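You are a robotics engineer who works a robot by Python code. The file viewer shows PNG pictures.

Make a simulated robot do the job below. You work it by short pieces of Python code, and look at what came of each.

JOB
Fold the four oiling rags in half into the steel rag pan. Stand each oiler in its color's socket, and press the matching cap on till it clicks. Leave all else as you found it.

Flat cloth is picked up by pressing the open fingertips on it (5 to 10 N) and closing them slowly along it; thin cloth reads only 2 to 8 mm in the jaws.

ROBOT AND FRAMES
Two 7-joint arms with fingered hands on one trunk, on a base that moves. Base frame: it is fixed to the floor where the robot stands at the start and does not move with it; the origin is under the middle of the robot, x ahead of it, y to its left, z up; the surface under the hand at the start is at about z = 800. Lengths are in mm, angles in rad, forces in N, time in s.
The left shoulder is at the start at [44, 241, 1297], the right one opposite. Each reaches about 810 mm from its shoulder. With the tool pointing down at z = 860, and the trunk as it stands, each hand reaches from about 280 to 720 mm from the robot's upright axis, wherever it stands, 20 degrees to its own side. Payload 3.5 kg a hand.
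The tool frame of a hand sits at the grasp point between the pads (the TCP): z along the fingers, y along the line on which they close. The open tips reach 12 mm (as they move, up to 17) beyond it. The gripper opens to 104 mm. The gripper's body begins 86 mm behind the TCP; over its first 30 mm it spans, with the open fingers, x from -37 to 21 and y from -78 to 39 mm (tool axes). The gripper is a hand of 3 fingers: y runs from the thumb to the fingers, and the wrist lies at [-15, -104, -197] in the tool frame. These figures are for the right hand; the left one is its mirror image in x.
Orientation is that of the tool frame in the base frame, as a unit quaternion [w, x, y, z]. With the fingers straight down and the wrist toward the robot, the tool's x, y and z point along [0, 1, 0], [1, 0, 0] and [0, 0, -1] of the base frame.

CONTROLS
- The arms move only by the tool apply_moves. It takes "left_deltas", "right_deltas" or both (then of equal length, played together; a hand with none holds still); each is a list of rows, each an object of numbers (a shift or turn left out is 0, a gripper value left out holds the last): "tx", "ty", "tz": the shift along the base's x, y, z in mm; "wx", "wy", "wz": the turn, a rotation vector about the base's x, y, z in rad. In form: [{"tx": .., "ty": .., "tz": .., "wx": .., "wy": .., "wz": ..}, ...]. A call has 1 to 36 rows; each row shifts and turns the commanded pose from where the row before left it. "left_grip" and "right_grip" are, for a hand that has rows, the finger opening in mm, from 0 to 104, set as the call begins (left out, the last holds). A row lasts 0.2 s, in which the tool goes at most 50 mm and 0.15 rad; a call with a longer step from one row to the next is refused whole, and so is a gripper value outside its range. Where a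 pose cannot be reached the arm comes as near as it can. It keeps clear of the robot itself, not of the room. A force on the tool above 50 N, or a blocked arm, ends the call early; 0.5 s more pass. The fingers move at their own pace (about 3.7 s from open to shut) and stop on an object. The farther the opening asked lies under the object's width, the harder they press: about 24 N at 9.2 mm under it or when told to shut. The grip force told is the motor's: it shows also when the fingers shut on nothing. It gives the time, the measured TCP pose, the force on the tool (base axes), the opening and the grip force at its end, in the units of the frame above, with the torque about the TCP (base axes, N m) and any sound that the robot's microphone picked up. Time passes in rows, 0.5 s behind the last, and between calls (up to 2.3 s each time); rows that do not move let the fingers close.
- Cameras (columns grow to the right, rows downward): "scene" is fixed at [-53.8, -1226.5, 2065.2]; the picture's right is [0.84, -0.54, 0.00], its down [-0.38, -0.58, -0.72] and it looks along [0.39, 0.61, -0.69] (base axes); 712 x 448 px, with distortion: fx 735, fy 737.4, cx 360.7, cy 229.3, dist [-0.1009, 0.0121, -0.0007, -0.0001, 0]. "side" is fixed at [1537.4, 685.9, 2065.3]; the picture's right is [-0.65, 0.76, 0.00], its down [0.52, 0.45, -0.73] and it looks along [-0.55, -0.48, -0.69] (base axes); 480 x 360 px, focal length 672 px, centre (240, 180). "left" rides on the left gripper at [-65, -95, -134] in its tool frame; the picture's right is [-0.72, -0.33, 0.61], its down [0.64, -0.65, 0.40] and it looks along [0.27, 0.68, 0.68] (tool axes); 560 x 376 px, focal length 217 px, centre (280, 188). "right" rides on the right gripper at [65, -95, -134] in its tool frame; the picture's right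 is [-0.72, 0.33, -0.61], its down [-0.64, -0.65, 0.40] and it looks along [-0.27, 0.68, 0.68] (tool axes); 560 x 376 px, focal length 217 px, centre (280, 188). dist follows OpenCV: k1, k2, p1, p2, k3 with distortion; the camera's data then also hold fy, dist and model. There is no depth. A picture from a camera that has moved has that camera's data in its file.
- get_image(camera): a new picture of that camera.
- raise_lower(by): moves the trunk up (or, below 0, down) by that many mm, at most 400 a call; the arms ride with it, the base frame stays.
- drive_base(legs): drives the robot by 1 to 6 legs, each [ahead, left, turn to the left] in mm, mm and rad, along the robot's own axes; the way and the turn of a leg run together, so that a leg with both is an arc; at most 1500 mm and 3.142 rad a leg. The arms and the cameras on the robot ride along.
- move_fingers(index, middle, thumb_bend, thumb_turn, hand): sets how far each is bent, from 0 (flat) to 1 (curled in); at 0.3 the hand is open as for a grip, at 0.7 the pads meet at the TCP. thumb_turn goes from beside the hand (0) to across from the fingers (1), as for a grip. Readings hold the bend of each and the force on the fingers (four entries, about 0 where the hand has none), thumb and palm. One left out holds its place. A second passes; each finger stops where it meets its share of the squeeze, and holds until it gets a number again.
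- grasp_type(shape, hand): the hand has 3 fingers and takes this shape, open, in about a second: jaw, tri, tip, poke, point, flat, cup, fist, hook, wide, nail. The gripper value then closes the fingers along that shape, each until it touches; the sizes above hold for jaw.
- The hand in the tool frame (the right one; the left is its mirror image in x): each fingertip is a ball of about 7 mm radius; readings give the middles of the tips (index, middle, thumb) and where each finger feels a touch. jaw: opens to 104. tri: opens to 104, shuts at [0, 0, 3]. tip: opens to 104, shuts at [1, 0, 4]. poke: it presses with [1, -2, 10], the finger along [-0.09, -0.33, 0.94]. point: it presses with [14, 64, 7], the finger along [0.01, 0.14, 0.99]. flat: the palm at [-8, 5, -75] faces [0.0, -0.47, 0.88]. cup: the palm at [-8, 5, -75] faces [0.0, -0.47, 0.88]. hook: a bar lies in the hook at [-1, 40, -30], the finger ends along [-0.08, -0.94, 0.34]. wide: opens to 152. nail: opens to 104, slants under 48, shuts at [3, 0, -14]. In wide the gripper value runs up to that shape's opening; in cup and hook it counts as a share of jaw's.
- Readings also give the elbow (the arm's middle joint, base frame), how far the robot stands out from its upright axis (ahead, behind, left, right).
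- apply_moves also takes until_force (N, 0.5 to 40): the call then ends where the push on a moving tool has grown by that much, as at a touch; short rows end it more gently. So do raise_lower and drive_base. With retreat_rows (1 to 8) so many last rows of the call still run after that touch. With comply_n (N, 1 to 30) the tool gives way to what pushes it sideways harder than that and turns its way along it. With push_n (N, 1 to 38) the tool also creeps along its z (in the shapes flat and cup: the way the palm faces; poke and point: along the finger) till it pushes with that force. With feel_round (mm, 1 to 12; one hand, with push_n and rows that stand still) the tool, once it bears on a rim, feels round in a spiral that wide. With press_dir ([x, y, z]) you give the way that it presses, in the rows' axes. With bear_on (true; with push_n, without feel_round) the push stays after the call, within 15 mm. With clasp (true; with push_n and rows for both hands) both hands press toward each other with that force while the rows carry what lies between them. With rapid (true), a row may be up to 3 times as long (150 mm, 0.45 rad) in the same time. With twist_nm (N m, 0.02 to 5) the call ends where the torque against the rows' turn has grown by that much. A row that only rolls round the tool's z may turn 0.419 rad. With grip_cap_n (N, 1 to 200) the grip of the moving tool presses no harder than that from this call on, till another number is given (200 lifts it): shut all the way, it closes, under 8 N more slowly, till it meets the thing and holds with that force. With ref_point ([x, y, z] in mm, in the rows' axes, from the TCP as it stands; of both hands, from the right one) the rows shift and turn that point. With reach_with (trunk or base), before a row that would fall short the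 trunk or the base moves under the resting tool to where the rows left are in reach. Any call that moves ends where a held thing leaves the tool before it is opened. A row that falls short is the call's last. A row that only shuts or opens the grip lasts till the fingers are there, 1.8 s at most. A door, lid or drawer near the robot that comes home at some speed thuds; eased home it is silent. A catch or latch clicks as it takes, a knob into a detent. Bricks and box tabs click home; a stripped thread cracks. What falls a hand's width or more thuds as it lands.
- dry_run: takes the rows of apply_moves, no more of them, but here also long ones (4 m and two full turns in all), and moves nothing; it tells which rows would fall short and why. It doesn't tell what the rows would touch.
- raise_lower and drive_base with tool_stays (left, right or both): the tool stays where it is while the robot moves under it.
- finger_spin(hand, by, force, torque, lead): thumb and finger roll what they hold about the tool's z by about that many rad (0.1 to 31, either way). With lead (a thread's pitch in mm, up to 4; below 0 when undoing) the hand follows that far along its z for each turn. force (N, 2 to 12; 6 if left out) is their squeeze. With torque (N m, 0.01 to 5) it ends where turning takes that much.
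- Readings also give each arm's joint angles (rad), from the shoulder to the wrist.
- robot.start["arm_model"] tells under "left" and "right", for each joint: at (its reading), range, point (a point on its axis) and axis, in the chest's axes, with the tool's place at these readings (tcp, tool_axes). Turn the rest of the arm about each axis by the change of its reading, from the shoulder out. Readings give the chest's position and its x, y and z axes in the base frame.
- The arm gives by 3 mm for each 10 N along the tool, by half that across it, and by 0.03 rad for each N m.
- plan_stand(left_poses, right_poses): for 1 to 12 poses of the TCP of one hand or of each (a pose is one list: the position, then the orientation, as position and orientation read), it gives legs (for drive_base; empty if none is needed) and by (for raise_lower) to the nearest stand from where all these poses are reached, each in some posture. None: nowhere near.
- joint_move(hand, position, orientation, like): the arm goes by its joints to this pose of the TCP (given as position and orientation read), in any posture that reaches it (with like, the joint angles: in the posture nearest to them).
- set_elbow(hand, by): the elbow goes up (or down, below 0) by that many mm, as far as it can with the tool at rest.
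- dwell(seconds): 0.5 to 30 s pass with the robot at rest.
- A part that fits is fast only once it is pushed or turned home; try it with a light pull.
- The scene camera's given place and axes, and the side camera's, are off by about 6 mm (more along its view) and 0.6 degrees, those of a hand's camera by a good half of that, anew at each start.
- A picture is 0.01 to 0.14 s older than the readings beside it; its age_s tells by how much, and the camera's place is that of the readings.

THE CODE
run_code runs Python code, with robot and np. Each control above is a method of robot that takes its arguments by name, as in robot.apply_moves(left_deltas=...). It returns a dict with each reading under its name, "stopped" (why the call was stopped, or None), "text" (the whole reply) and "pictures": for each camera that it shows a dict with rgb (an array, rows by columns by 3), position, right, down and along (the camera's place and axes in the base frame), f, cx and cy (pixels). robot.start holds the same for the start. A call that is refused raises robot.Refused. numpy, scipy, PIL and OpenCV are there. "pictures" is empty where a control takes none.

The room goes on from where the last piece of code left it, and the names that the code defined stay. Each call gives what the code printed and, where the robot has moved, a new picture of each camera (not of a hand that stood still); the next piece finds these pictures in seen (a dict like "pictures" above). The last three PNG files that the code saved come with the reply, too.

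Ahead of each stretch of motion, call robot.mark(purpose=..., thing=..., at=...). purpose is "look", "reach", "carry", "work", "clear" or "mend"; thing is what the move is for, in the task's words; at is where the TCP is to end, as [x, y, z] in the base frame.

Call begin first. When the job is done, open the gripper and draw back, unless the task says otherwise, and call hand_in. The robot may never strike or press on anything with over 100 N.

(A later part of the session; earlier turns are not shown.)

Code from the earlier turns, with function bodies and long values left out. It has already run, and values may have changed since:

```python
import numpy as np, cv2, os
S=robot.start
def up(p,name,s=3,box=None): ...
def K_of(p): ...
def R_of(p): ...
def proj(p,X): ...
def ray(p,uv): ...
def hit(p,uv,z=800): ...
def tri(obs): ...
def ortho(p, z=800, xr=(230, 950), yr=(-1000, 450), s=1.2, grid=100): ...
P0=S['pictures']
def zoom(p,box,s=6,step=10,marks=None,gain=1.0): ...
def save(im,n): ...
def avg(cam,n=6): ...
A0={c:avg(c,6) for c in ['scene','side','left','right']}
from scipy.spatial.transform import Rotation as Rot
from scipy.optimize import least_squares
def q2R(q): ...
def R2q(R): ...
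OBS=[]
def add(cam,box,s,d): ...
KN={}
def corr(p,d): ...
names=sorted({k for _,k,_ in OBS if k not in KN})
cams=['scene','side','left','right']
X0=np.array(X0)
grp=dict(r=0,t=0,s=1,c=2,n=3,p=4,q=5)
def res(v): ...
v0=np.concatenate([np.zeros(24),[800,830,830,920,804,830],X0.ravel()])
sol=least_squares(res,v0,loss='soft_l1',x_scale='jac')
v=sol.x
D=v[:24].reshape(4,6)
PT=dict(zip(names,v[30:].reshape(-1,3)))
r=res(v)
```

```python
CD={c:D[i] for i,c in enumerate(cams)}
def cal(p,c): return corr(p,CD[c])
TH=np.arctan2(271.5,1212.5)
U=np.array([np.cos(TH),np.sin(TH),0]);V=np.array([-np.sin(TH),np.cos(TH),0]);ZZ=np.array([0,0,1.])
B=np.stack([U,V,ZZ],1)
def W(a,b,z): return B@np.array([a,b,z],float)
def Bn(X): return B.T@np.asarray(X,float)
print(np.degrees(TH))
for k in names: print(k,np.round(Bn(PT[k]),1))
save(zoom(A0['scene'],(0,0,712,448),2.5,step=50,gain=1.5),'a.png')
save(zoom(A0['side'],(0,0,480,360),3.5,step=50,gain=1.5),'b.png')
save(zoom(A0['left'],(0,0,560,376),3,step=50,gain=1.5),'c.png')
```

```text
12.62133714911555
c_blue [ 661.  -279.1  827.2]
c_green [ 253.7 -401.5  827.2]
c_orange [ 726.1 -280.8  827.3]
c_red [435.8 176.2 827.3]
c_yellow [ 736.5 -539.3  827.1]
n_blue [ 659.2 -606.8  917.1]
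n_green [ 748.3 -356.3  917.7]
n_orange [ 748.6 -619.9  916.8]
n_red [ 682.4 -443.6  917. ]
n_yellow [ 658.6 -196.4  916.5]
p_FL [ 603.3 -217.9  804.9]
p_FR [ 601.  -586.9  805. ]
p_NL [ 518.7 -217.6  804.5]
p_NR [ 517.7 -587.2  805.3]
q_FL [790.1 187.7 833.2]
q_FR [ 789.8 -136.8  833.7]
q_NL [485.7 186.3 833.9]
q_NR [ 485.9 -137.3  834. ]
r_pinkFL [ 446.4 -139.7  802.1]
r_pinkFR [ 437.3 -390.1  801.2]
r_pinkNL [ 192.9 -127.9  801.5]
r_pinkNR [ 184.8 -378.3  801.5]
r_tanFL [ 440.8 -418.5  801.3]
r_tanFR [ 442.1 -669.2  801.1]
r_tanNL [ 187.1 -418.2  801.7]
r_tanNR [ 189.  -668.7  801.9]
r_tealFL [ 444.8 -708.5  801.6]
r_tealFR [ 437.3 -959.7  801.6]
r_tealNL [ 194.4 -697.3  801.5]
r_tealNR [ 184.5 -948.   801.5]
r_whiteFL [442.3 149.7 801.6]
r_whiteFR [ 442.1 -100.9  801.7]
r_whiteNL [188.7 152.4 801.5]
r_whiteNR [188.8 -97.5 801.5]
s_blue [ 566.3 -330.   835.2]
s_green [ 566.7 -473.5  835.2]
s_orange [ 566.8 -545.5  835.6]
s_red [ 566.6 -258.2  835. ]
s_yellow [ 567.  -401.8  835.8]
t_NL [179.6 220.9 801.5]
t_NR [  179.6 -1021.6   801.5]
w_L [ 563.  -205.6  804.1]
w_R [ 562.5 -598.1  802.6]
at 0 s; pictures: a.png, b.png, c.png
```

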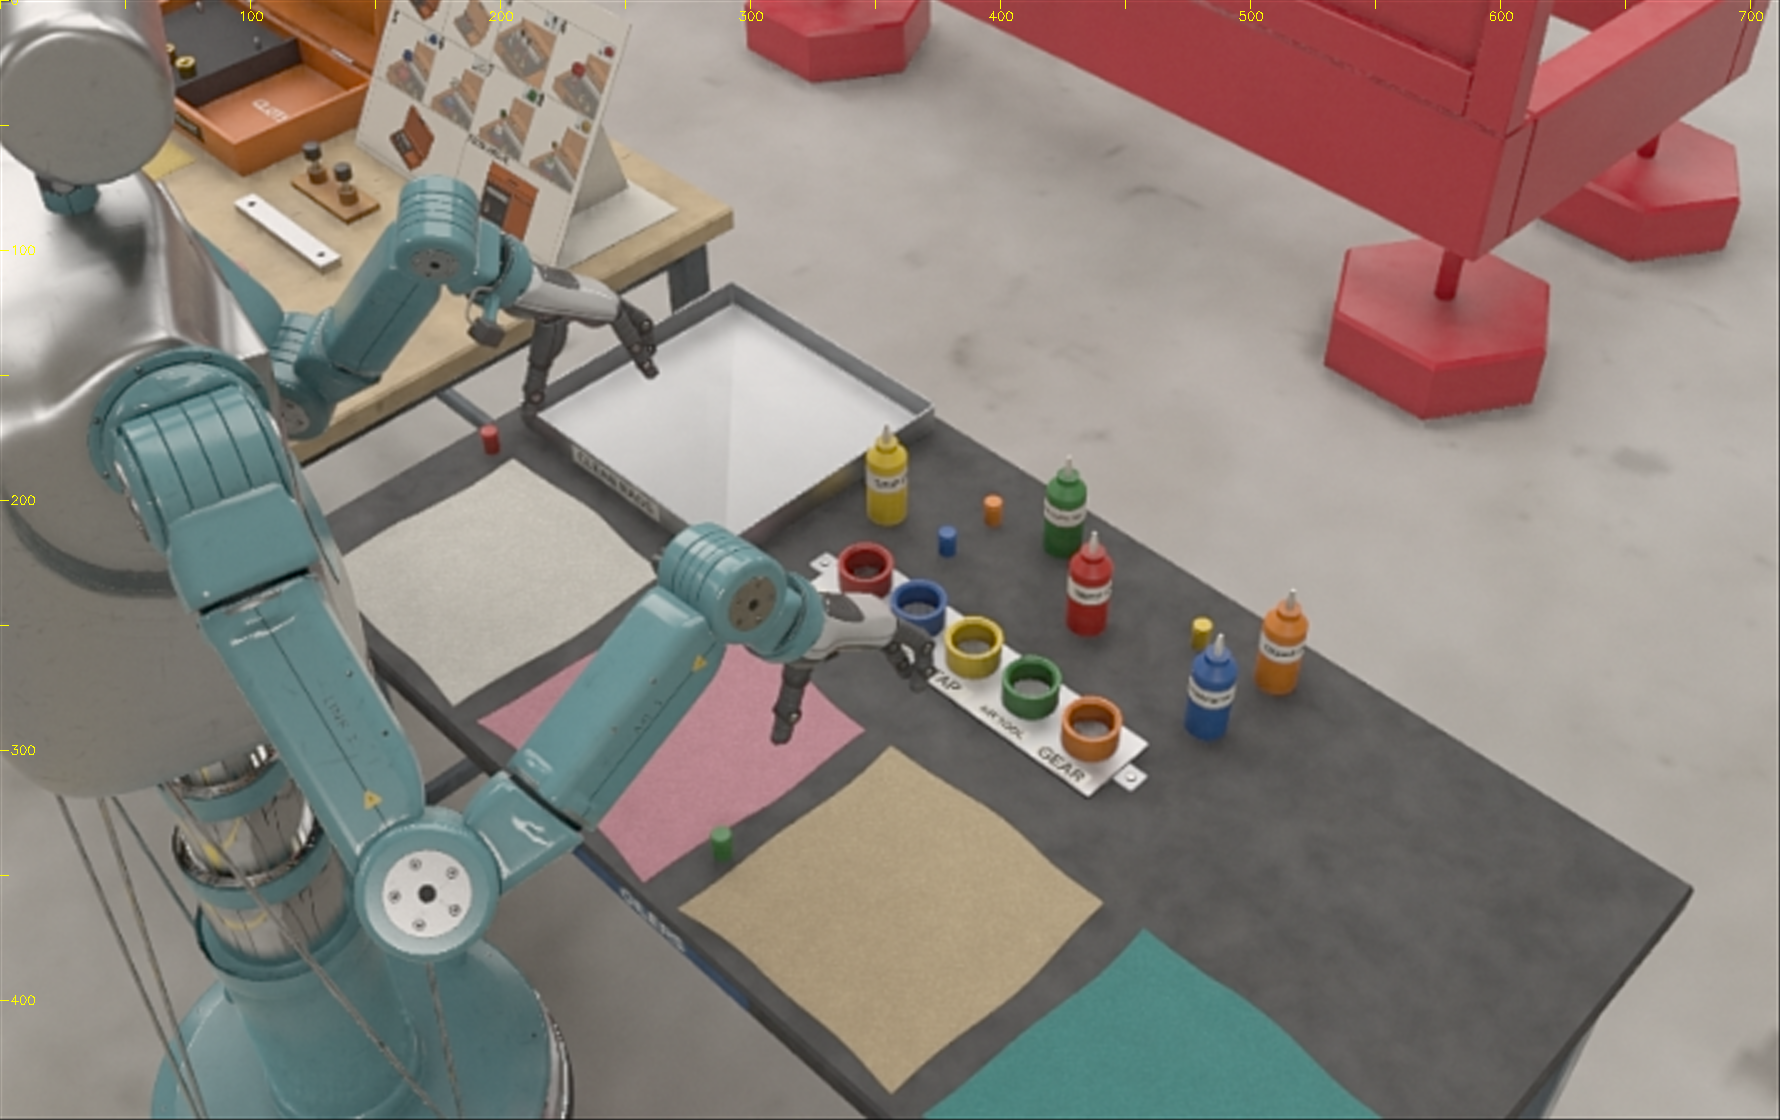

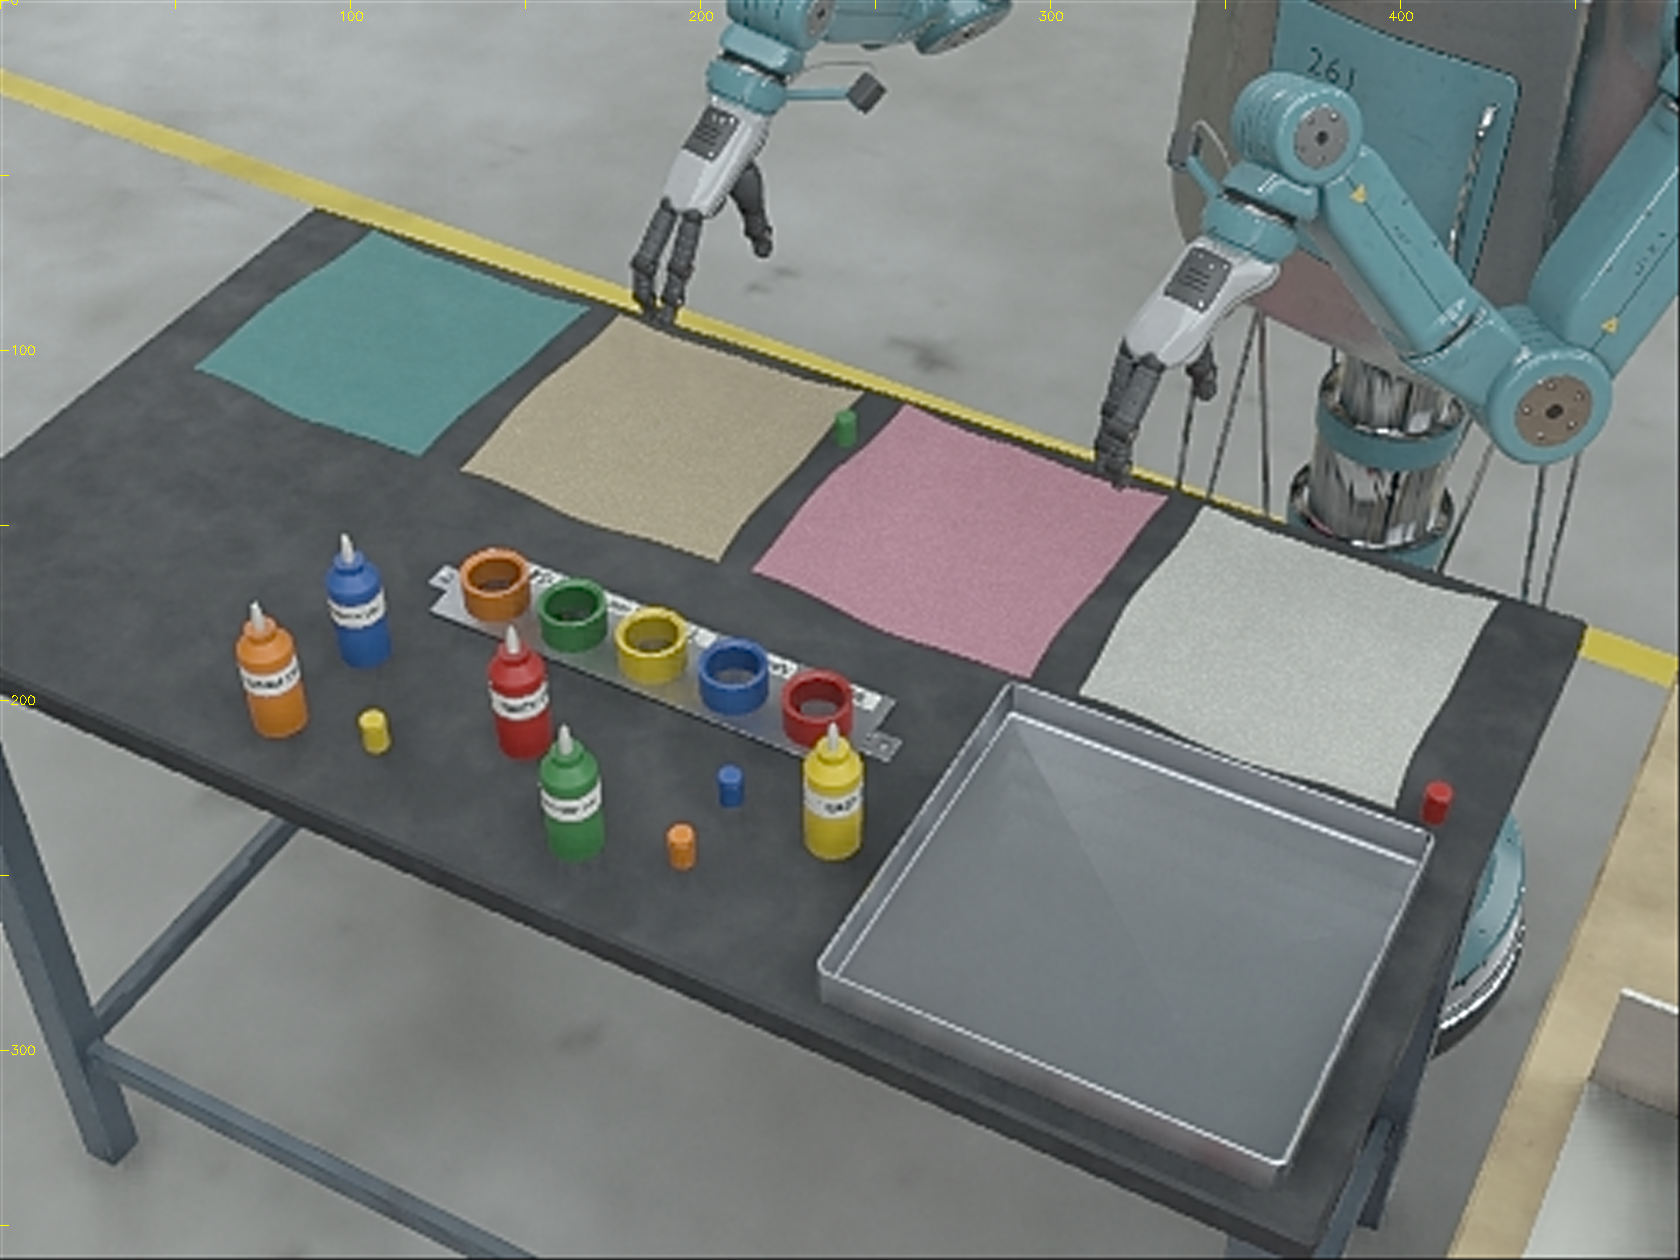

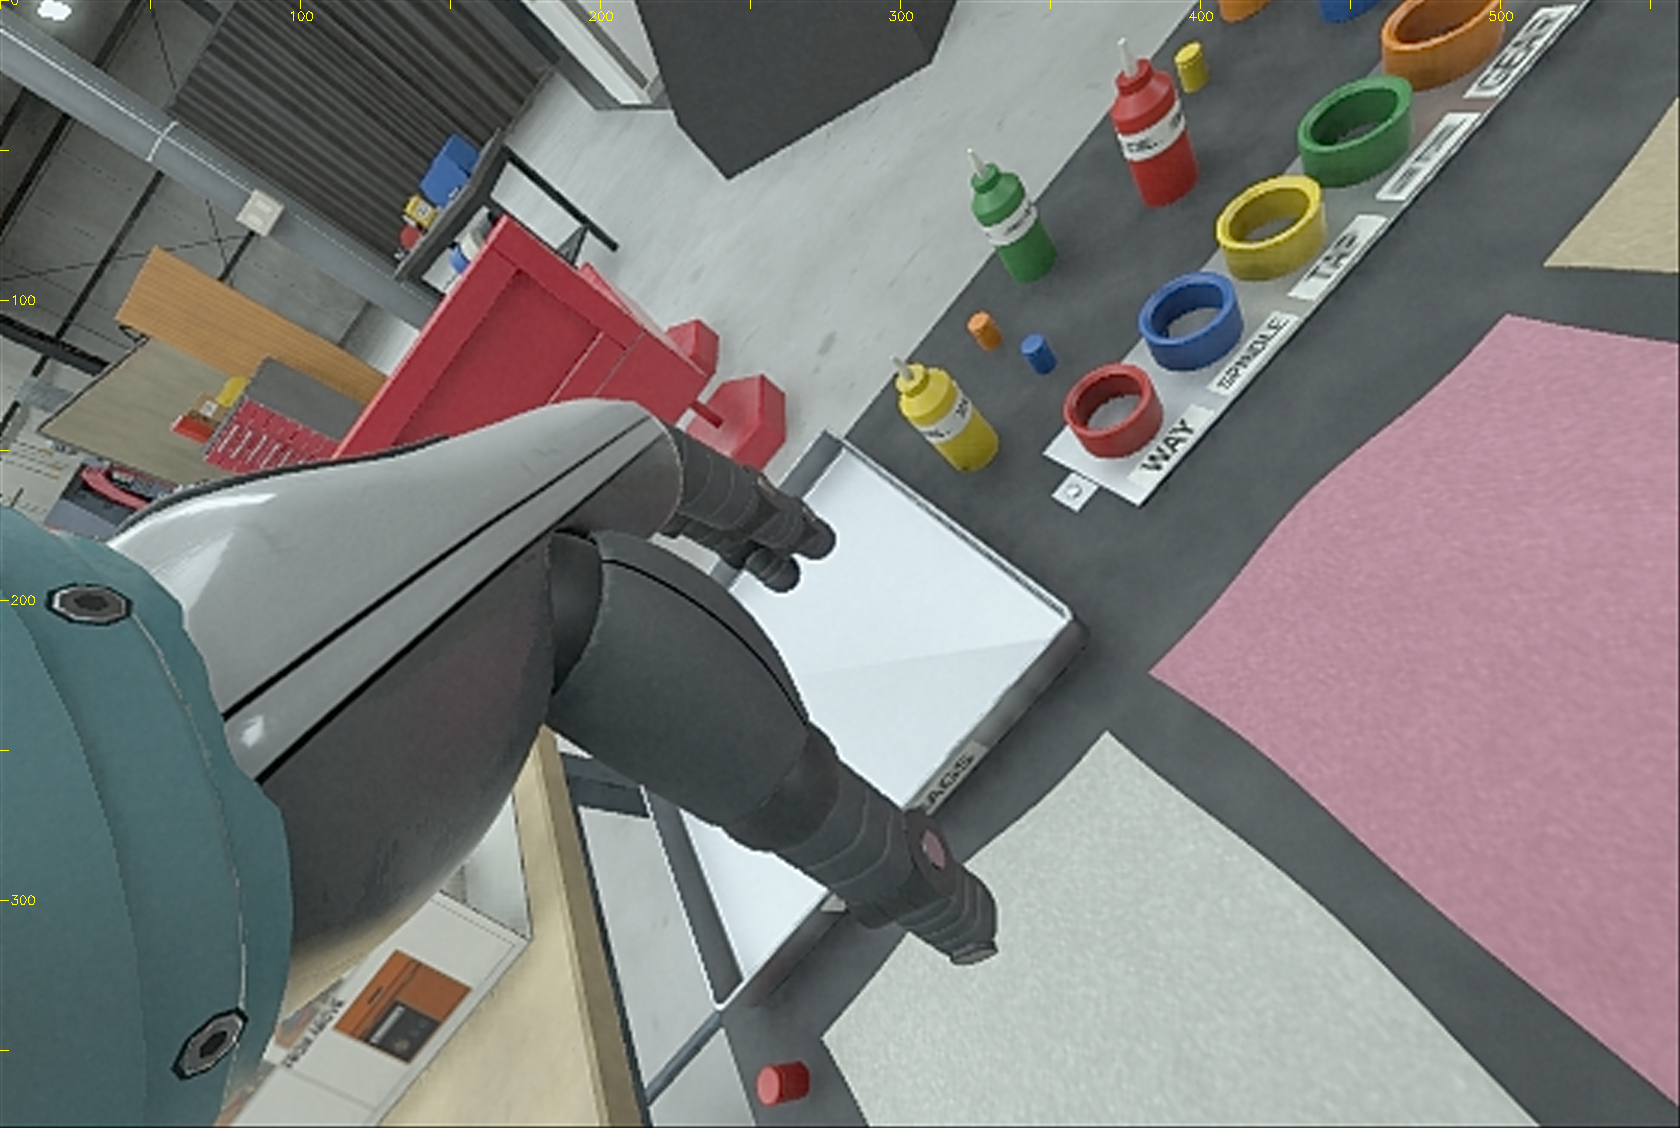

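```python
sd=cal(P0['side'],'side');sc=cal(P0['scene'],'scene')
print('FR leg',Bn(hit(sd,(31.4,331.4),0)),'NL leg',Bn(hit(sd,(392.9,350.9),0)))
print('table FR corner',Bn(hit(sc,(1692/2.5,888/2.5),800)))
for z in (760,800,850,900):
    print(z,'wood',Bn(hit(sc,(733/2.5,210/2.5),z)).round(),Bn(hit(sc,(305/2.5,445/2.5),z)).round(),Bn(hit(sd,(1680/3.5,685/3.5),z)).round(),Bn(hit(sd,(1447/3.5,1258/3.5),z)).round())
AM=S['arm_model']
def fk(h,q,full=False):
    m=AM[h]; R=np.eye(3); t=np.zeros(3); pts=[];axs=[]
    for i in range(7):
        p=np.array(m['point'][i]);a=np.array(m['axis'][i]);a=a/np.linalg.norm(a)
        pts.append(R@p+t);axs.append(R@a)
        Ri=Rot.from_rotvec(a*(q[i]-m['at'][i])).as_matrix()
        t=R@(p-Ri@p)+t; R=R@Ri
    T=np.array(m['tool_axes']).T
    Uu,_,Vt=np.linalg.svd(T);T=Uu@Vt
    if full: return R@np.array(m['tcp'])+t,R@T,np.array(pts),np.array(axs)
    return R@np.array(m['tcp'])+t,R@T
Cp=np.array(S['chest position']);CR=np.array(S['chest axes']).T
for h in AM:
    p,R,pts,axs=fk(h,S[h+'_joint angles'],True)
    print(h,Cp+CR@p,(CR@R).round(3),Cp+CR@pts[3])
    p,R,pts,axs=fk(h,np.zeros(7),True); print(p.round(),R.round(2));print(pts.round(),axs.round(2))
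def Rdown(yaw,pitch=0,roll=0):
    # tool down, wrist toward the robot; yaw about z (base); pitch>0 tips fingers forward
    R0=np.array([[0,1,0],[1,0,0],[0,0,-1.]])
    return Rot.from_euler('z',yaw).as_matrix()@Rot.from_euler('y',-pitch).as_matrix()@Rot.from_euler('x',roll).as_matrix()@R0
def pose(a,b,z,yaw=0,pitch=0): return list(W(a,b,z))+list(R2q(Rdown(TH+yaw,pitch)))
for name,L,Rr in [('white',[pose(316,122,811),pose(316,122,990)],[pose(316,-72,811),pose(316,-72,990)]),
   ('pan far',[pose(760,122,815),pose(640,122,950)],[pose(760,-72,815),pose(640,-72,950)]),
   ('pan mid',[pose(640,122,815),pose(640,122,950)],[pose(640,-72,815),pose(640,-72,950)])]:
    r=robot.plan_stand(left_poses=L,right_poses=Rr); print(name,r['text'])
```

```text
FR leg [ 773.1777641  -983.63451004    0.        ] NL leg [233.25265221 194.76286392   0.        ]
table FR corner [  803.94403786 -1022.78302899   800.        ]
760 wood [966. 393. 760.] [317. 384. 760.] [167. 299. 760.] [754. 294. 760.]
800 wood [926. 345. 800.] [298. 335. 800.] [213. 300. 800.] [782. 295. 800.]
850 wood [877. 284. 850.] [273. 275. 850.] [270. 301. 850.] [816. 296. 850.]
900 wood [827. 223. 900.] [248. 214. 900.] [327. 302. 900.] [850. 298. 900.]
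left [ 409.81627516   14.50729965 1042.0209054 ] [[-0.006  1.     0.002]
 [ 1.     0.006 -0.005]
 [-0.005  0.002 -1.   ]] [ 188.85612511  184.85369354 1036.99607723]
[ -15.  225. -800.] [[-0.   0.8 -0.6]
 [ 1.   0.   0. ]
 [ 0.  -0.6 -0.8]]
[[  20.  174.    0.]
 [  20.  241.    0.]
 [  20.  241.  -90.]
 [  49.  241. -302.]
 [  20.  241. -391.]
 [  20.  241. -580.]
 [  20.  241. -635.]] [[ 0. -1.  0.]
 [ 1.  0.  0.]
 [-0. -0.  1.]
 [-0. -1. -0.]
 [-0. -0.  1.]
 [ 0. -1. -0.]
 [ 0. -0.  1.]]
right [ 429.24145081 -394.32735611  991.00337357] [[-0.     1.    -0.001]
 [ 1.     0.    -0.001]
 [-0.001 -0.001 -1.   ]] [  70.38897804 -449.24511439 1079.0135996 ]
[ -15. -225. -800.] [[ 0.   0.8 -0.6]
 [ 1.  -0.   0. ]
 [ 0.  -0.6 -0.8]]
[[  20. -174.    0.]
 [  20. -240.    0.]
 [  20. -241.  -90.]
 [  49. -241. -302.]
 [  20. -240. -391.]
 [  20. -241. -580.]
 [  20. -240. -635.]] [[ 0. -1.  0.]
 [-1.  0. -0.]
 [ 0.  0. -1.]
 [ 0. -1. -0.]
 [ 0.  0. -1.]
 [-0. -1. -0.]
 [-0.  0. -1.]]
white legs: [[-75.0, 75.0, 0.0]]
by: 0.0
pan far legs: None
by: None
pan mid legs: [[0.0, 0.0, 0.262]]
by: -200.0
at 0 s; pictures: scene, side
```

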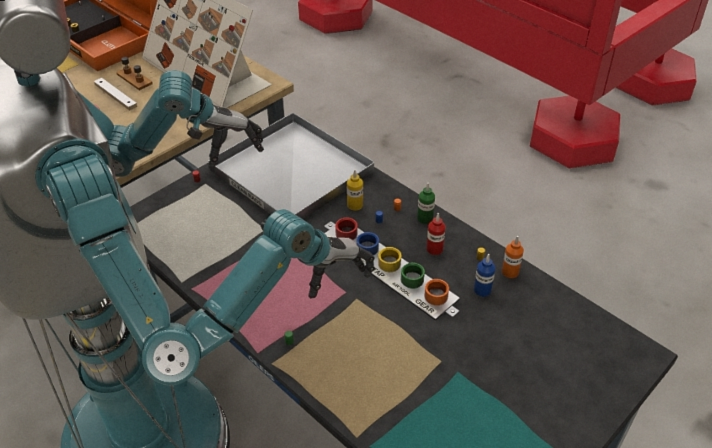

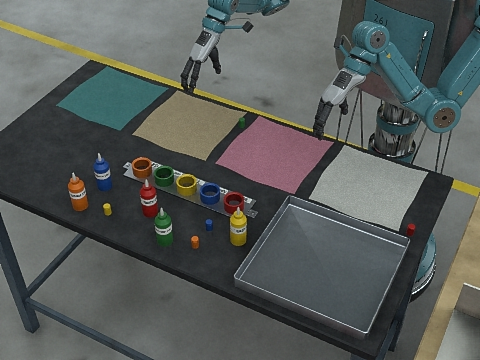

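```python
def ik(h,p,R,q0,iters=60,wq=0.0):
    lo,hi=np.array(AM[h]['range']).T; q=np.array(q0,float)
    for it in range(iters):
        pp,RR,pts,axs=fk(h,q,True)
        e=np.concatenate([(p-pp)/300,Rot.from_matrix(R@RR.T).as_rotvec()])
        if np.linalg.norm(e)<1e-4: break
        J=np.vstack([np.cross(axs,pp-pts).T/300,axs.T])
        dq=J.T@np.linalg.solve(J@J.T+1e-4*np.eye(6),e)
        n=np.abs(dq).max()
        if n>0.3: dq*=0.3/n
        q=np.clip(q+dq,lo,hi)
    return q,np.linalg.norm(e)
def chest(a,b,yaw,dz,bow=0.0655,fx=23.6):
    Rz=Rot.from_euler('z',TH+yaw).as_matrix()
    return W(a,b,1298.3+dz)+Rz@np.array([fx,0,0]), Rz@Rot.from_euler('y',bow).as_matrix()
rng=np.random.default_rng(0)
def best(h,ch,p,R,n=8):
    cp,cr=ch; pl=cr.T@(p-cp); Rl=cr.T@R
    lo,hi=np.array(AM[h]['range']).T; out=[]
    sg=1 if h=='right' else -1
    for ab in np.linspace(-0.1,1.5,n):
        q0=np.array([0.3,ab,0.2*sg,1.6,0.5*sg,-1.2,0.0])
        q,e=ik(h,pl,Rl,q0)
        if e<2e-3:
            el=cp+cr@fk(h,q,True)[2][3]
            out.append((np.min(np.minimum(q-lo,hi-q)),q,Bn(el)))
    if not out: return None
    out.sort(key=lambda t:-t[0]); return out[0]
def rep(name,ch,poses):
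    s=name+': '
    for h,a,b,z,yaw,pit in poses:
        r=best(h,ch,W(a,b,z),Rdown(TH+yaw,pit))
        s+=' | '+('--' if r is None else '%.2f q4=%.2f q6=%.2f ez=%d'%(r[0],r[1][3],r[1][5],r[2][2]))
    print(s)
for a0,dz in [(0,0),(-60,0),(-100,-100),(-130,-150),(-170,-150),(-170,-200)]:
    rep('pick %d %d'%(a0,dz),chest(a0,0,0,dz),[('right',316,-100,812,0,0),('right',316,-100,900,0,0),('right',330,-100,980,0,0.3),('right',400,-100,980,0,0.45)])
for dz in (0,-100,-150,-200):
    rep('pan %d'%dz,chest(0,-15,0,dz),[('right',775,-85,925,0,0.45),('right',775,-85,925,0,0.6),('right',650,-85,820,0,0.45),('right',505,-85,820,0,0.4),('left',775,115,925,0,0.45)])
```

```text
pick 0 0:  | 0.49 q4=2.03 q6=-1.14 ez=1003 | 0.21 q4=2.30 q6=-1.34 ez=1014 | 0.02 q4=2.49 q6=-1.05 ez=1045 | 0.19 q4=2.32 q6=-1.03 ez=1002
pick -60 0:  | 0.63 q4=1.88 q6=-1.23 ez=1001 | 0.37 q4=2.15 q6=-1.47 ez=994 | 0.16 q4=2.35 q6=-1.21 ez=1007 | 0.36 q4=2.16 q6=-1.14 ez=994
pick -100 -100:  | 0.46 q4=2.05 q6=-1.53 ez=901 | 0.20 q4=2.21 q6=-1.80 ez=907 | 0.12 q4=2.39 q6=-1.66 ez=913 | 0.31 q4=2.20 q6=-1.43 ez=913
pick -130 -150:  | 0.36 q4=2.05 q6=-1.65 ez=857 | 0.10 q4=2.15 q6=-1.90 ez=947 | 0.17 q4=2.31 q6=-1.84 ez=889 | 0.39 q4=2.13 q6=-1.60 ez=900
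pick -170 -150:  | 0.41 q4=1.89 q6=-1.60 ez=911 | 0.18 q4=1.99 q6=-1.82 ez=952 | 0.21 q4=2.16 q6=-1.79 ez=900 | 0.48 q4=1.96 q6=-1.53 ez=925
pick -170 -200:  | 0.28 q4=1.96 q6=-1.73 ez=883 | 0.07 q4=2.01 q6=-1.93 ez=931 | 0.09 q4=2.15 q6=-1.92 ez=881 | 0.37 q4=1.97 q6=-1.63 ez=886
pan 0:  | -- | -- | 0.32 q4=0.62 q6=-0.47 ez=1074 | 0.49 q4=1.47 q6=-0.78 ez=1001 | --
pan -100:  | -- | 0.24 q4=0.36 q6=-0.42 ez=1090 | 0.51 q4=1.17 q6=-0.83 ez=972 | 0.62 q4=1.81 q6=-1.13 ez=913 | 0.31 q4=0.48 q6=-0.52 ez=1085
pan -150:  | 0.25 q4=0.39 q6=-0.62 ez=1076 | 0.31 q4=0.64 q6=-0.61 ez=1032 | 0.54 q4=1.32 q6=-0.96 ez=930 | 0.58 q4=1.94 q6=-1.31 ez=876 | 0.32 q4=0.67 q6=-0.70 ez=1035
pan -200:  | 0.28 q4=0.54 q6=-0.76 ez=1035 | 0.34 q4=0.76 q6=-0.73 ez=995 | 0.56 q4=1.43 q6=-1.09 ez=893 | 0.48 q4=2.03 q6=-1.42 ez=826 | 0.32 q4=0.75 q6=-0.82 ez=999
at 0 s; pictures: none, as the robot has not moved
```

```python
from scipy.interpolate import PchipInterpolator
from scipy.spatial.transform import Slerp
LAST=dict(S)
def upd(r,show=True):
    global LAST
    for k,v in r.items():
        if k!='pictures': LAST[k]=v
    if show: st(r)
    return r
def cur(h): return np.array(LAST[h+'_position'],float),q2R(LAST[h+'_orientation'])
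def ypr(R):
    M=Rot.from_euler('z',-TH).as_matrix()@R@np.array([[0,1,0],[1,0,0],[0,0,-1.]]).T
    y,p,r=Rot.from_matrix(M).as_euler('ZYX'); return np.array([y,-p,r])
def st(r=None):
    r=r or LAST
    print('t=%.1f stopped=%s'%(r.get('time_s',-1),r.get('stopped')), 'base',np.round(Bn([LAST['robot x, y, heading'][0],LAST['robot x, y, heading'][1],0])[:2],1),round(LAST['robot x, y, heading'][2]-TH,3),'chest z',LAST['chest position'][2])
    for h in ['left','right']:
        if h+'_position' in r:
            p,R=cur(h)
            print(' ',h,Bn(p).round(1),'ypr',ypr(R).round(3),'F',Bn(LAST[h+'_contact_force']).round(1),'open',LAST[h+'_opening'],'gf',LAST[h+'_finger_force'],'ff',LAST[h+'_finger forces'],'elb',Bn(LAST[h+'_elbow']).round())
    for l in r.get('text','').split('\n'):
        if any(w in l.lower() for w in ['sound','click','thud','short','touch','heard','note','warn','slip','left the']): print('  !',l)
def path(h,wps,n,ease=True,start=None,s=None):
    # wps: list of (pos, R) in base frame
    p0,R0=start or cur(h)
    Ps=np.array([p0]+[w[0] for w in wps]);Rs=Rot.from_matrix([R0]+[w[1] for w in wps])
    if s is None:
        d=[max(np.linalg.norm(Ps[i+1]-Ps[i]),330*(Rs[i+1]*Rs[i].inv()).magnitude(),1e-3) for i in range(len(wps))]
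        s=np.concatenate([[0],np.cumsum(d)]);s/=s[-1]
    t=np.linspace(0,1,n+1)
    if ease:
        w=np.minimum(1,np.minimum(np.arange(n)+1,n-np.arange(n))/3.0); t=np.concatenate([[0],np.cumsum(w)]);t/=t[-1]
    t=np.clip(t,0,1)
    P=PchipInterpolator(s,Ps)(t) if len(wps)>1 else p0+np.outer(t,Ps[1]-p0)
    Q=Slerp(s,Rs)(t)
    rows=[]
    for i in range(n):
        d=P[i+1]-P[i];w=(Q[i+1]*Q[i].inv()).as_rotvec()
        rows.append(dict(tx=float(d[0]),ty=float(d[1]),tz=float(d[2]),wx=float(w[0]),wy=float(w[1]),wz=float(w[2])))
    return rows
def mx(rows): return (max(np.linalg.norm([r.get('tx',0),r.get('ty',0),r.get('tz',0)]) for r in rows),max(np.linalg.norm([r.get('wx',0),r.get('wy',0),r.get('wz',0)]) for r in rows))
def PZ(a,b,z,yaw=0,pitch=0,roll=0): return (W(a,b,z),Rdown(TH+yaw,pitch,roll))
def plan(L=None,R=None,v=42,w=0.13,ease=True,nmin=1):
    for n in range(nmin,37):
        kw={}
        if L: kw['left_deltas']=path('left',L,n,ease)
        if R: kw['right_deltas']=path('right',R,n,ease)
        if all(mx(x)[0]<=v and mx(x)[1]<=w for x in kw.values()): return kw
    raise Exception('too long')
def dry(kw):
    r=robot.dry_run(**kw); print('DRY n=%d:'%len(list(kw.values())[0]),r['text']); return r
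def go(kw,show=True,**k): return upd(robot.apply_moves(**kw,**k),show)
def base_ab():
    x,y,h=LAST['robot x, y, heading']; return Bn([x,y,0])[:2],h-TH
def leg_to(a,b,yaw=0):
    x,y,h=LAST['robot x, y, heading']; d=W(a,b,0)[:2]-np.array([x,y]); dh=TH+yaw-h
    hm=h+dh/2; c,s_=np.cos(hm),np.sin(hm); k=1 if abs(dh)<1e-4 else (dh/2)/np.sin(dh/2)
    return [float(k*(c*d[0]+s_*d[1])),float(k*(-s_*d[0]+c*d[1])),float(dh)]
robot.mark(purpose='reach',thing='white oiling rag',at=list(W(316,126,812)))
r=upd(robot.drive_base(legs=[leg_to(-5,-10,0.0)]))
print(r['text'])
kw=plan(L=[PZ(316,125,850)],R=[PZ(316,-73,850)]); dry(kw)
```

```text
t=1.6 stopped=None base [ -3.8 -15.6] 0.01 chest z 1298.3
  left [ 405.2    3.4 1042. ] ypr [ 0.008  0.002 -0.006] F [ 0.2 -0.6 -0.1] open 103.7 gf 0.0 ff [0.0, 0.1, 0.1, 0.1, 0.0, 0.0] elb [ 183.  174. 1037.]
  right [ 425.6 -405.5  990.9] ypr [ 0.001 -0.003  0.   ] F [-0.   0.4  0.3] open 103.7 gf 0.1 ff [0.1, 0.1, 0.0, 0.0, 0.0, 0.0] elb [  67. -461. 1079.]
time_s: 1.6
left_position: [394.7, 91.9, 1042.0]
left_orientation: [0.003, 0.622, 0.783, -0.001]
left_contact_force: [0.3, -0.5, -0.1]
left_ft_torque: [0.06, 0.02, 0.03]
left_opening: 103.7
left_finger_force: 0.0
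left_shape: jaw
left_bend: [0.3, 0.3, 0.3, 0.97]
left_finger forces: [0.0, 0.1, 0.1, 0.1, 0.0, 0.0]
left_fingertips: [[-6.2, 57.5, 3.2], [10.6, 58.6, 3.8], [-0.1, -58.6, 2.4]]
left_joint angles: [0.503, -0.122, -0.728, 2.093, -0.253, -2.002, 0.606]
left_elbow: [141.0, 210.0, 1037.0]
right_position: [503.9, -302.7, 990.9]
right_orientation: [-0.001, 0.625, 0.781, -0.001]
right_contact_force: [-0.1, 0.4, 0.3]
right_ft_torque: [-0.06, 0.0, -0.04]
right_opening: 103.7
right_finger_force: 0.1
right_shape: jaw
right_bend: [0.3, 0.3, 0.3, 0.97]
right_finger forces: [0.1, 0.1, 0.0, 0.0, 0.0, 0.0]
right_fingertips: [[5.6, 58.2, 3.3], [-11.1, 58.1, 4.3], [0.0, -59.1, 2.2]]
right_joint angles: [0.059, 0.747, 0.18, 2.072, 0.705, -1.412, 0.215]
right_elbow: [166.0, -435.0, 1079.0]
trunk travel left (down, up): [-392.0, 362.0]
robot x, y, heading: [-0.3, -16.1, 0.23]
stands out: [500.0, 240.0, 300.0, 520.0]
chest position: [21.2, -7.3, 1298.3]
chest axes: [[0.9732, 0.2203, -0.0655], [-0.2207, 0.9753, 0.0002], [0.064, 0.0143, 0.9978]]
DRY n=11: every row is in reach
left fingertips at the last pose, as now bent (base frame): [[339.0, 198.0, 847.0], [336.0, 215.0, 846.0], [224.0, 178.0, 848.0]]
right fingertips at the last pose, as now bent (base frame): [[379.0, 17.0, 847.0], [384.0, 0.0, 846.0], [266.0, -15.0, 848.0]]
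at 2 s; pictures: scene, right, left, side
```

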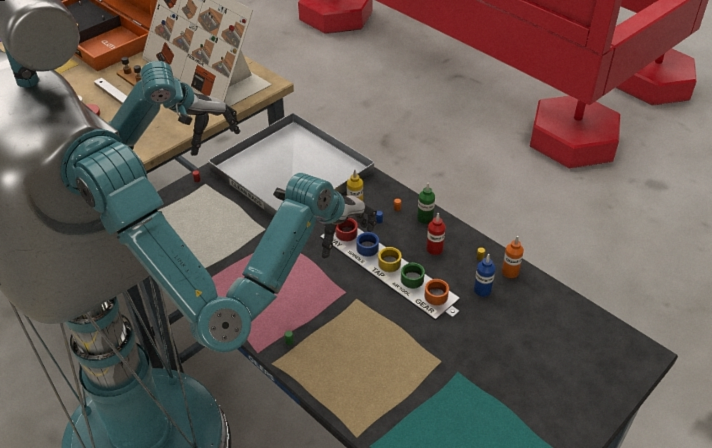

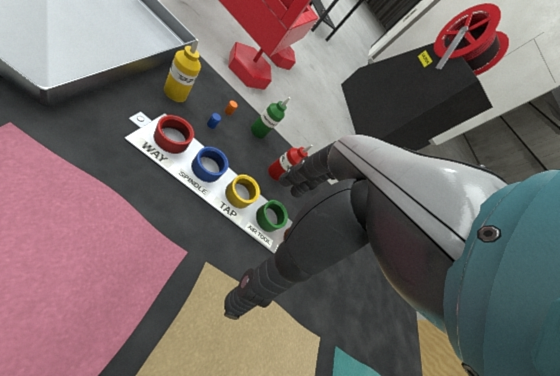

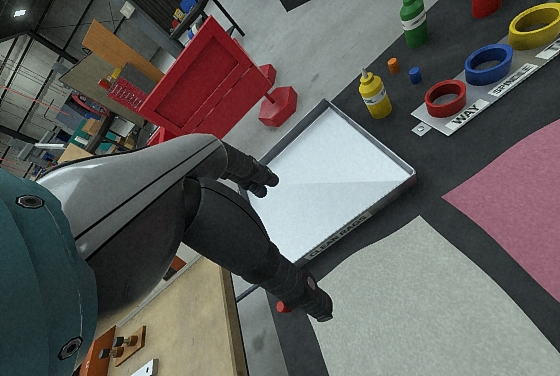

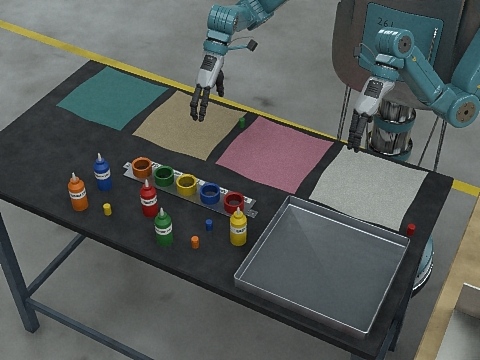

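```python
def orthoB(p,z=801,ar=(150,820),br=(-1000,250),s=1.4,grid=50,gain=1.2):
    H=int((ar[1]-ar[0])*s);Wd=int((br[1]-br[0])*s)
    xs=ar[1]-(np.arange(H)+.5)/s; ys=br[1]-(np.arange(Wd)+.5)/s
    X,Y=np.meshgrid(xs,ys,indexing='ij')
    P=np.stack([X.ravel(),Y.ravel(),np.full(X.size,z)],1)@B.T
    uv=proj(p,P)-0.5; front=((P-p['position'])@R_of(p)[2])>0
    uv[~front]=-100
    src=(255*(np.asarray(p['rgb'],np.float32)/255)**(1/gain)).clip(0,255).astype(np.uint8)
    im=np.ascontiguousarray(cv2.remap(src,uv[:,0].reshape(H,Wd).astype(np.float32),uv[:,1].reshape(H,Wd).astype(np.float32),cv2.INTER_CUBIC))
    if grid:
        ov=im.copy()
        for x in range(int(np.ceil(ar[0]/grid))*grid,int(ar[1])+1,grid):
            r=int((ar[1]-x)*s); cv2.line(ov,(0,r),(Wd,r),(0,255,255),1)
            for t in (im,ov): cv2.putText(t,str(x),(2,r-2),0,0.45,(255,255,0),1)
        for y in range(int(np.ceil(br[0]/grid))*grid,int(br[1])+1,grid):
            c=int((br[1]-y)*s); cv2.line(ov,(c,0),(c,H),(0,255,255),1)
            for t in (im,ov): cv2.putText(t,str(y),(c+2,12),0,0.45,(255,255,0),1)
        im=cv2.addWeighted(im,0.75,ov,0.25,0)
    return im
HP=[]  # hand pictures kept for calibration
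def keep(tag,hands=('left','right'),n=3):
    for h in hands: HP.append((tag,h,avg(h,n),dict(LAST)))
HP+= [('start',h,A0[h],dict(S)) for h in ('left','right')]
keep('turned')
save(np.vstack([orthoB(cal(A0['side'],'side'),ar=(150,500)),orthoB(cal(A0['scene'],'scene'),ar=(150,500))]),'a.png')
```

```text
at 2 s; pictures: a.png
```

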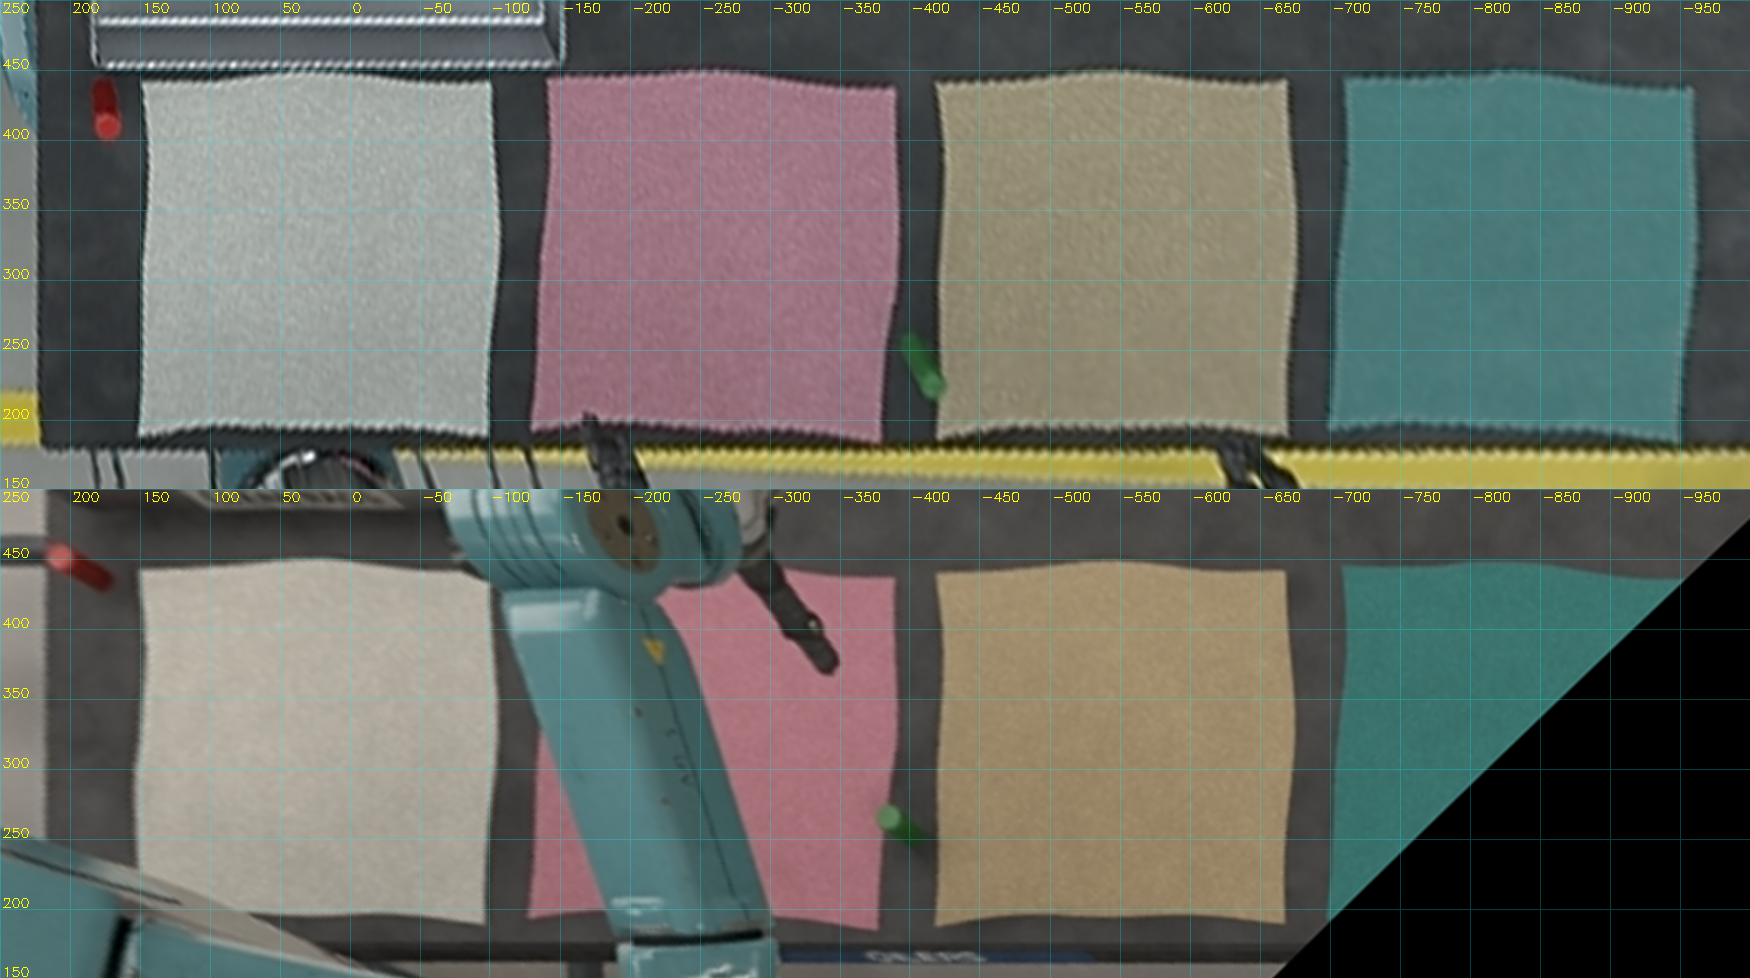

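```python
robot.mark(purpose='reach',thing='white oiling rag',at=list(W(317.5,121,812)))
kw=plan(L=[PZ(330,115,900),PZ(317.5,121,828)],R=[PZ(335,-105,890),PZ(317.5,-74,828)]); dry(kw)
r=go(kw,left_grip=50,right_grip=50)
print(r['left_fingertips'],r['right_fingertips'],r['left_joint angles'],r['right_joint angles'])
```

```text
DRY n=14: every row is in reach
left fingertips at the last pose, as now bent (base frame): [[341.0, 194.0, 825.0], [338.0, 211.0, 824.0], [226.0, 175.0, 826.0]]
right fingertips at the last pose, as now bent (base frame): [[381.0, 16.0, 825.0], [386.0, 0.0, 824.0], [268.0, -16.0, 826.0]]
t=4.8 stopped=None base [ -3.9 -15.7] 0.01 chest z 1298.0
  left [317.1 121.  827.6] ypr [-0.001 -0.     0.   ] F [ 0.2 -0.3  0.1] open 49.6 gf 0.1 ff [0.0, 0.1, 0.0, 0.1, 0.0, 0.0] elb [  10.  329. 1012.]
  right [317.3 -73.5 827.3] ypr [ 0.001 -0.    -0.003] F [-0.2 -0.2  0.4] open 49.3 gf 0.0 ff [0.0, 0.0, 0.0, 0.0, 0.0, 0.1] elb [  29. -297.  997.]
[[-5.1, 32.1, 4.0], [10.7, 31.9, 3.6], [0.3, -33.3, 2.8]] [[5.3, 32.1, 3.6], [-11.5, 31.9, 4.2], [0.9, -32.0, 3.6]] [-0.112, 0.396, -0.681, 2.114, -0.272, -1.26, 0.819] [-0.038, 0.218, -0.819, 2.002, -0.412, -1.342, 0.86]
at 5 s; pictures: scene, right, left, side
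```

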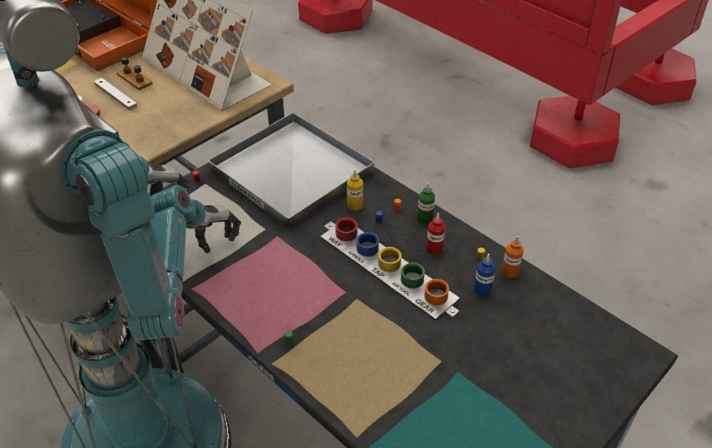

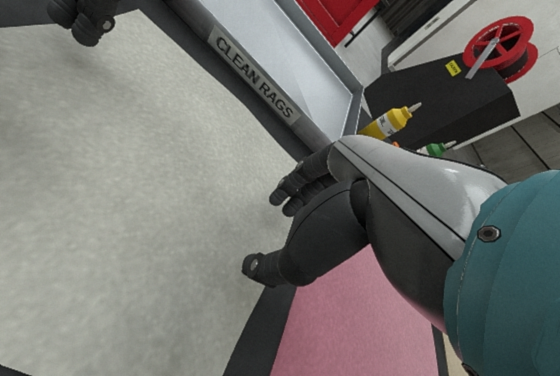

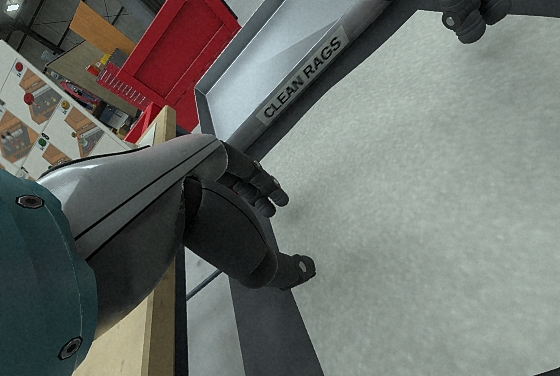

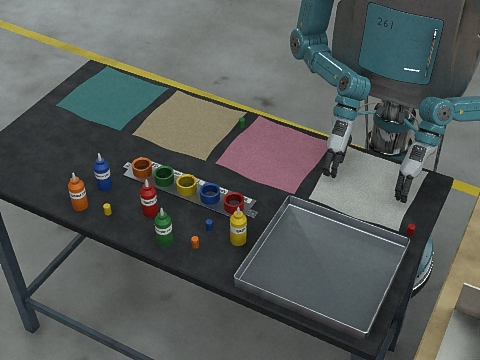

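```python
keep('over white')
Z=lambda n:[dict(tx=0.0) for _ in range(n)]
rows=[dict(tz=-6.0),dict(tz=-4.0),dict(tz=-2.0)]+Z(5)
r=go(dict(left_deltas=rows,right_deltas=rows),push_n=7)
print(r['text'])
```

```text
t=6.6 stopped=None base [ -3.9 -15.7] 0.01 chest z 1298.1
  left [318.3 120.8 813.1] ypr [-0.001  0.006 -0.001] F [ 0.2 -0.1  7.4] open 49.8 gf 0.0 ff [0.0, 0.1, 0.1, 0.0, 0.0, 0.0] elb [   8.  326. 1012.]
  right [317.4 -73.4 812.4] ypr [-0.001  0.003 -0.   ] F [-0.3 -1.3  8.8] open 49.4 gf 0.1 ff [0.1, 0.1, 0.0, 0.0, 0.1, 0.0] elb [  27. -297.  997.]
time_s: 6.6
left_position: [284.2, 187.4, 813.1]
left_orientation: [0.002, 0.625, 0.78, 0.002]
left_contact_force: [0.2, -0.1, 7.4]
left_mean force: [0.33, 0.49, 8.8]
left_ft_torque: [0.04, 0.05, 0.03]
left_opening: 49.8
left_finger_force: 0.0
left_shape: jaw
left_bend: [0.51, 0.51, 0.53, 1.0]
left_finger forces: [0.0, 0.1, 0.1, 0.0, 0.0, 0.0]
left_fingertips: [[-5.1, 32.1, 4.0], [10.7, 31.9, 3.6], [0.3, -33.3, 2.8]]
left_joint angles: [-0.117, 0.389, -0.681, 2.058, -0.288, -1.204, 0.833]
left_elbow: [-63.0, 320.0, 1012.0]
right_position: [325.8, -2.3, 812.4]
right_orientation: [0.001, 0.625, 0.78, 0.001]
right_contact_force: [0.0, -1.3, 8.8]
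right_mean force: [-0.11, -1.08, 8.43]
right_ft_torque: [-0.06, 0.25, 0.03]
right_opening: 49.4
right_finger_force: 0.1
right_shape: jaw
right_bend: [0.51, 0.51, 0.53, 1.0]
right_finger forces: [0.1, 0.1, 0.0, 0.0, 0.1, 0.0]
right_fingertips: [[5.3, 32.1, 3.6], [-11.5, 31.9, 4.2], [-0.1, -32.3, 2.6]]
right_joint angles: [-0.044, 0.216, -0.815, 1.95, -0.422, -1.288, 0.883]
right_elbow: [91.0, -284.0, 997.0]
left joints allow a turn about the tool's z of: [5.061, -0.698]
right joints allow a turn about the tool's z of: [0.349, -4.712]
trunk travel left (down, up): [-392.0, 362.0]
robot x, y, heading: [-0.4, -16.2, 0.23]
stands out: [390.0, 240.0, 410.0, 350.0]
chest position: [20.4, -7.5, 1298.1]
chest axes: [[0.9732, 0.2205, -0.065], [-0.2209, 0.9753, 0.0002], [0.0635, 0.0142, 0.9979]]
at 7 s; pictures: scene, right, left, side
```

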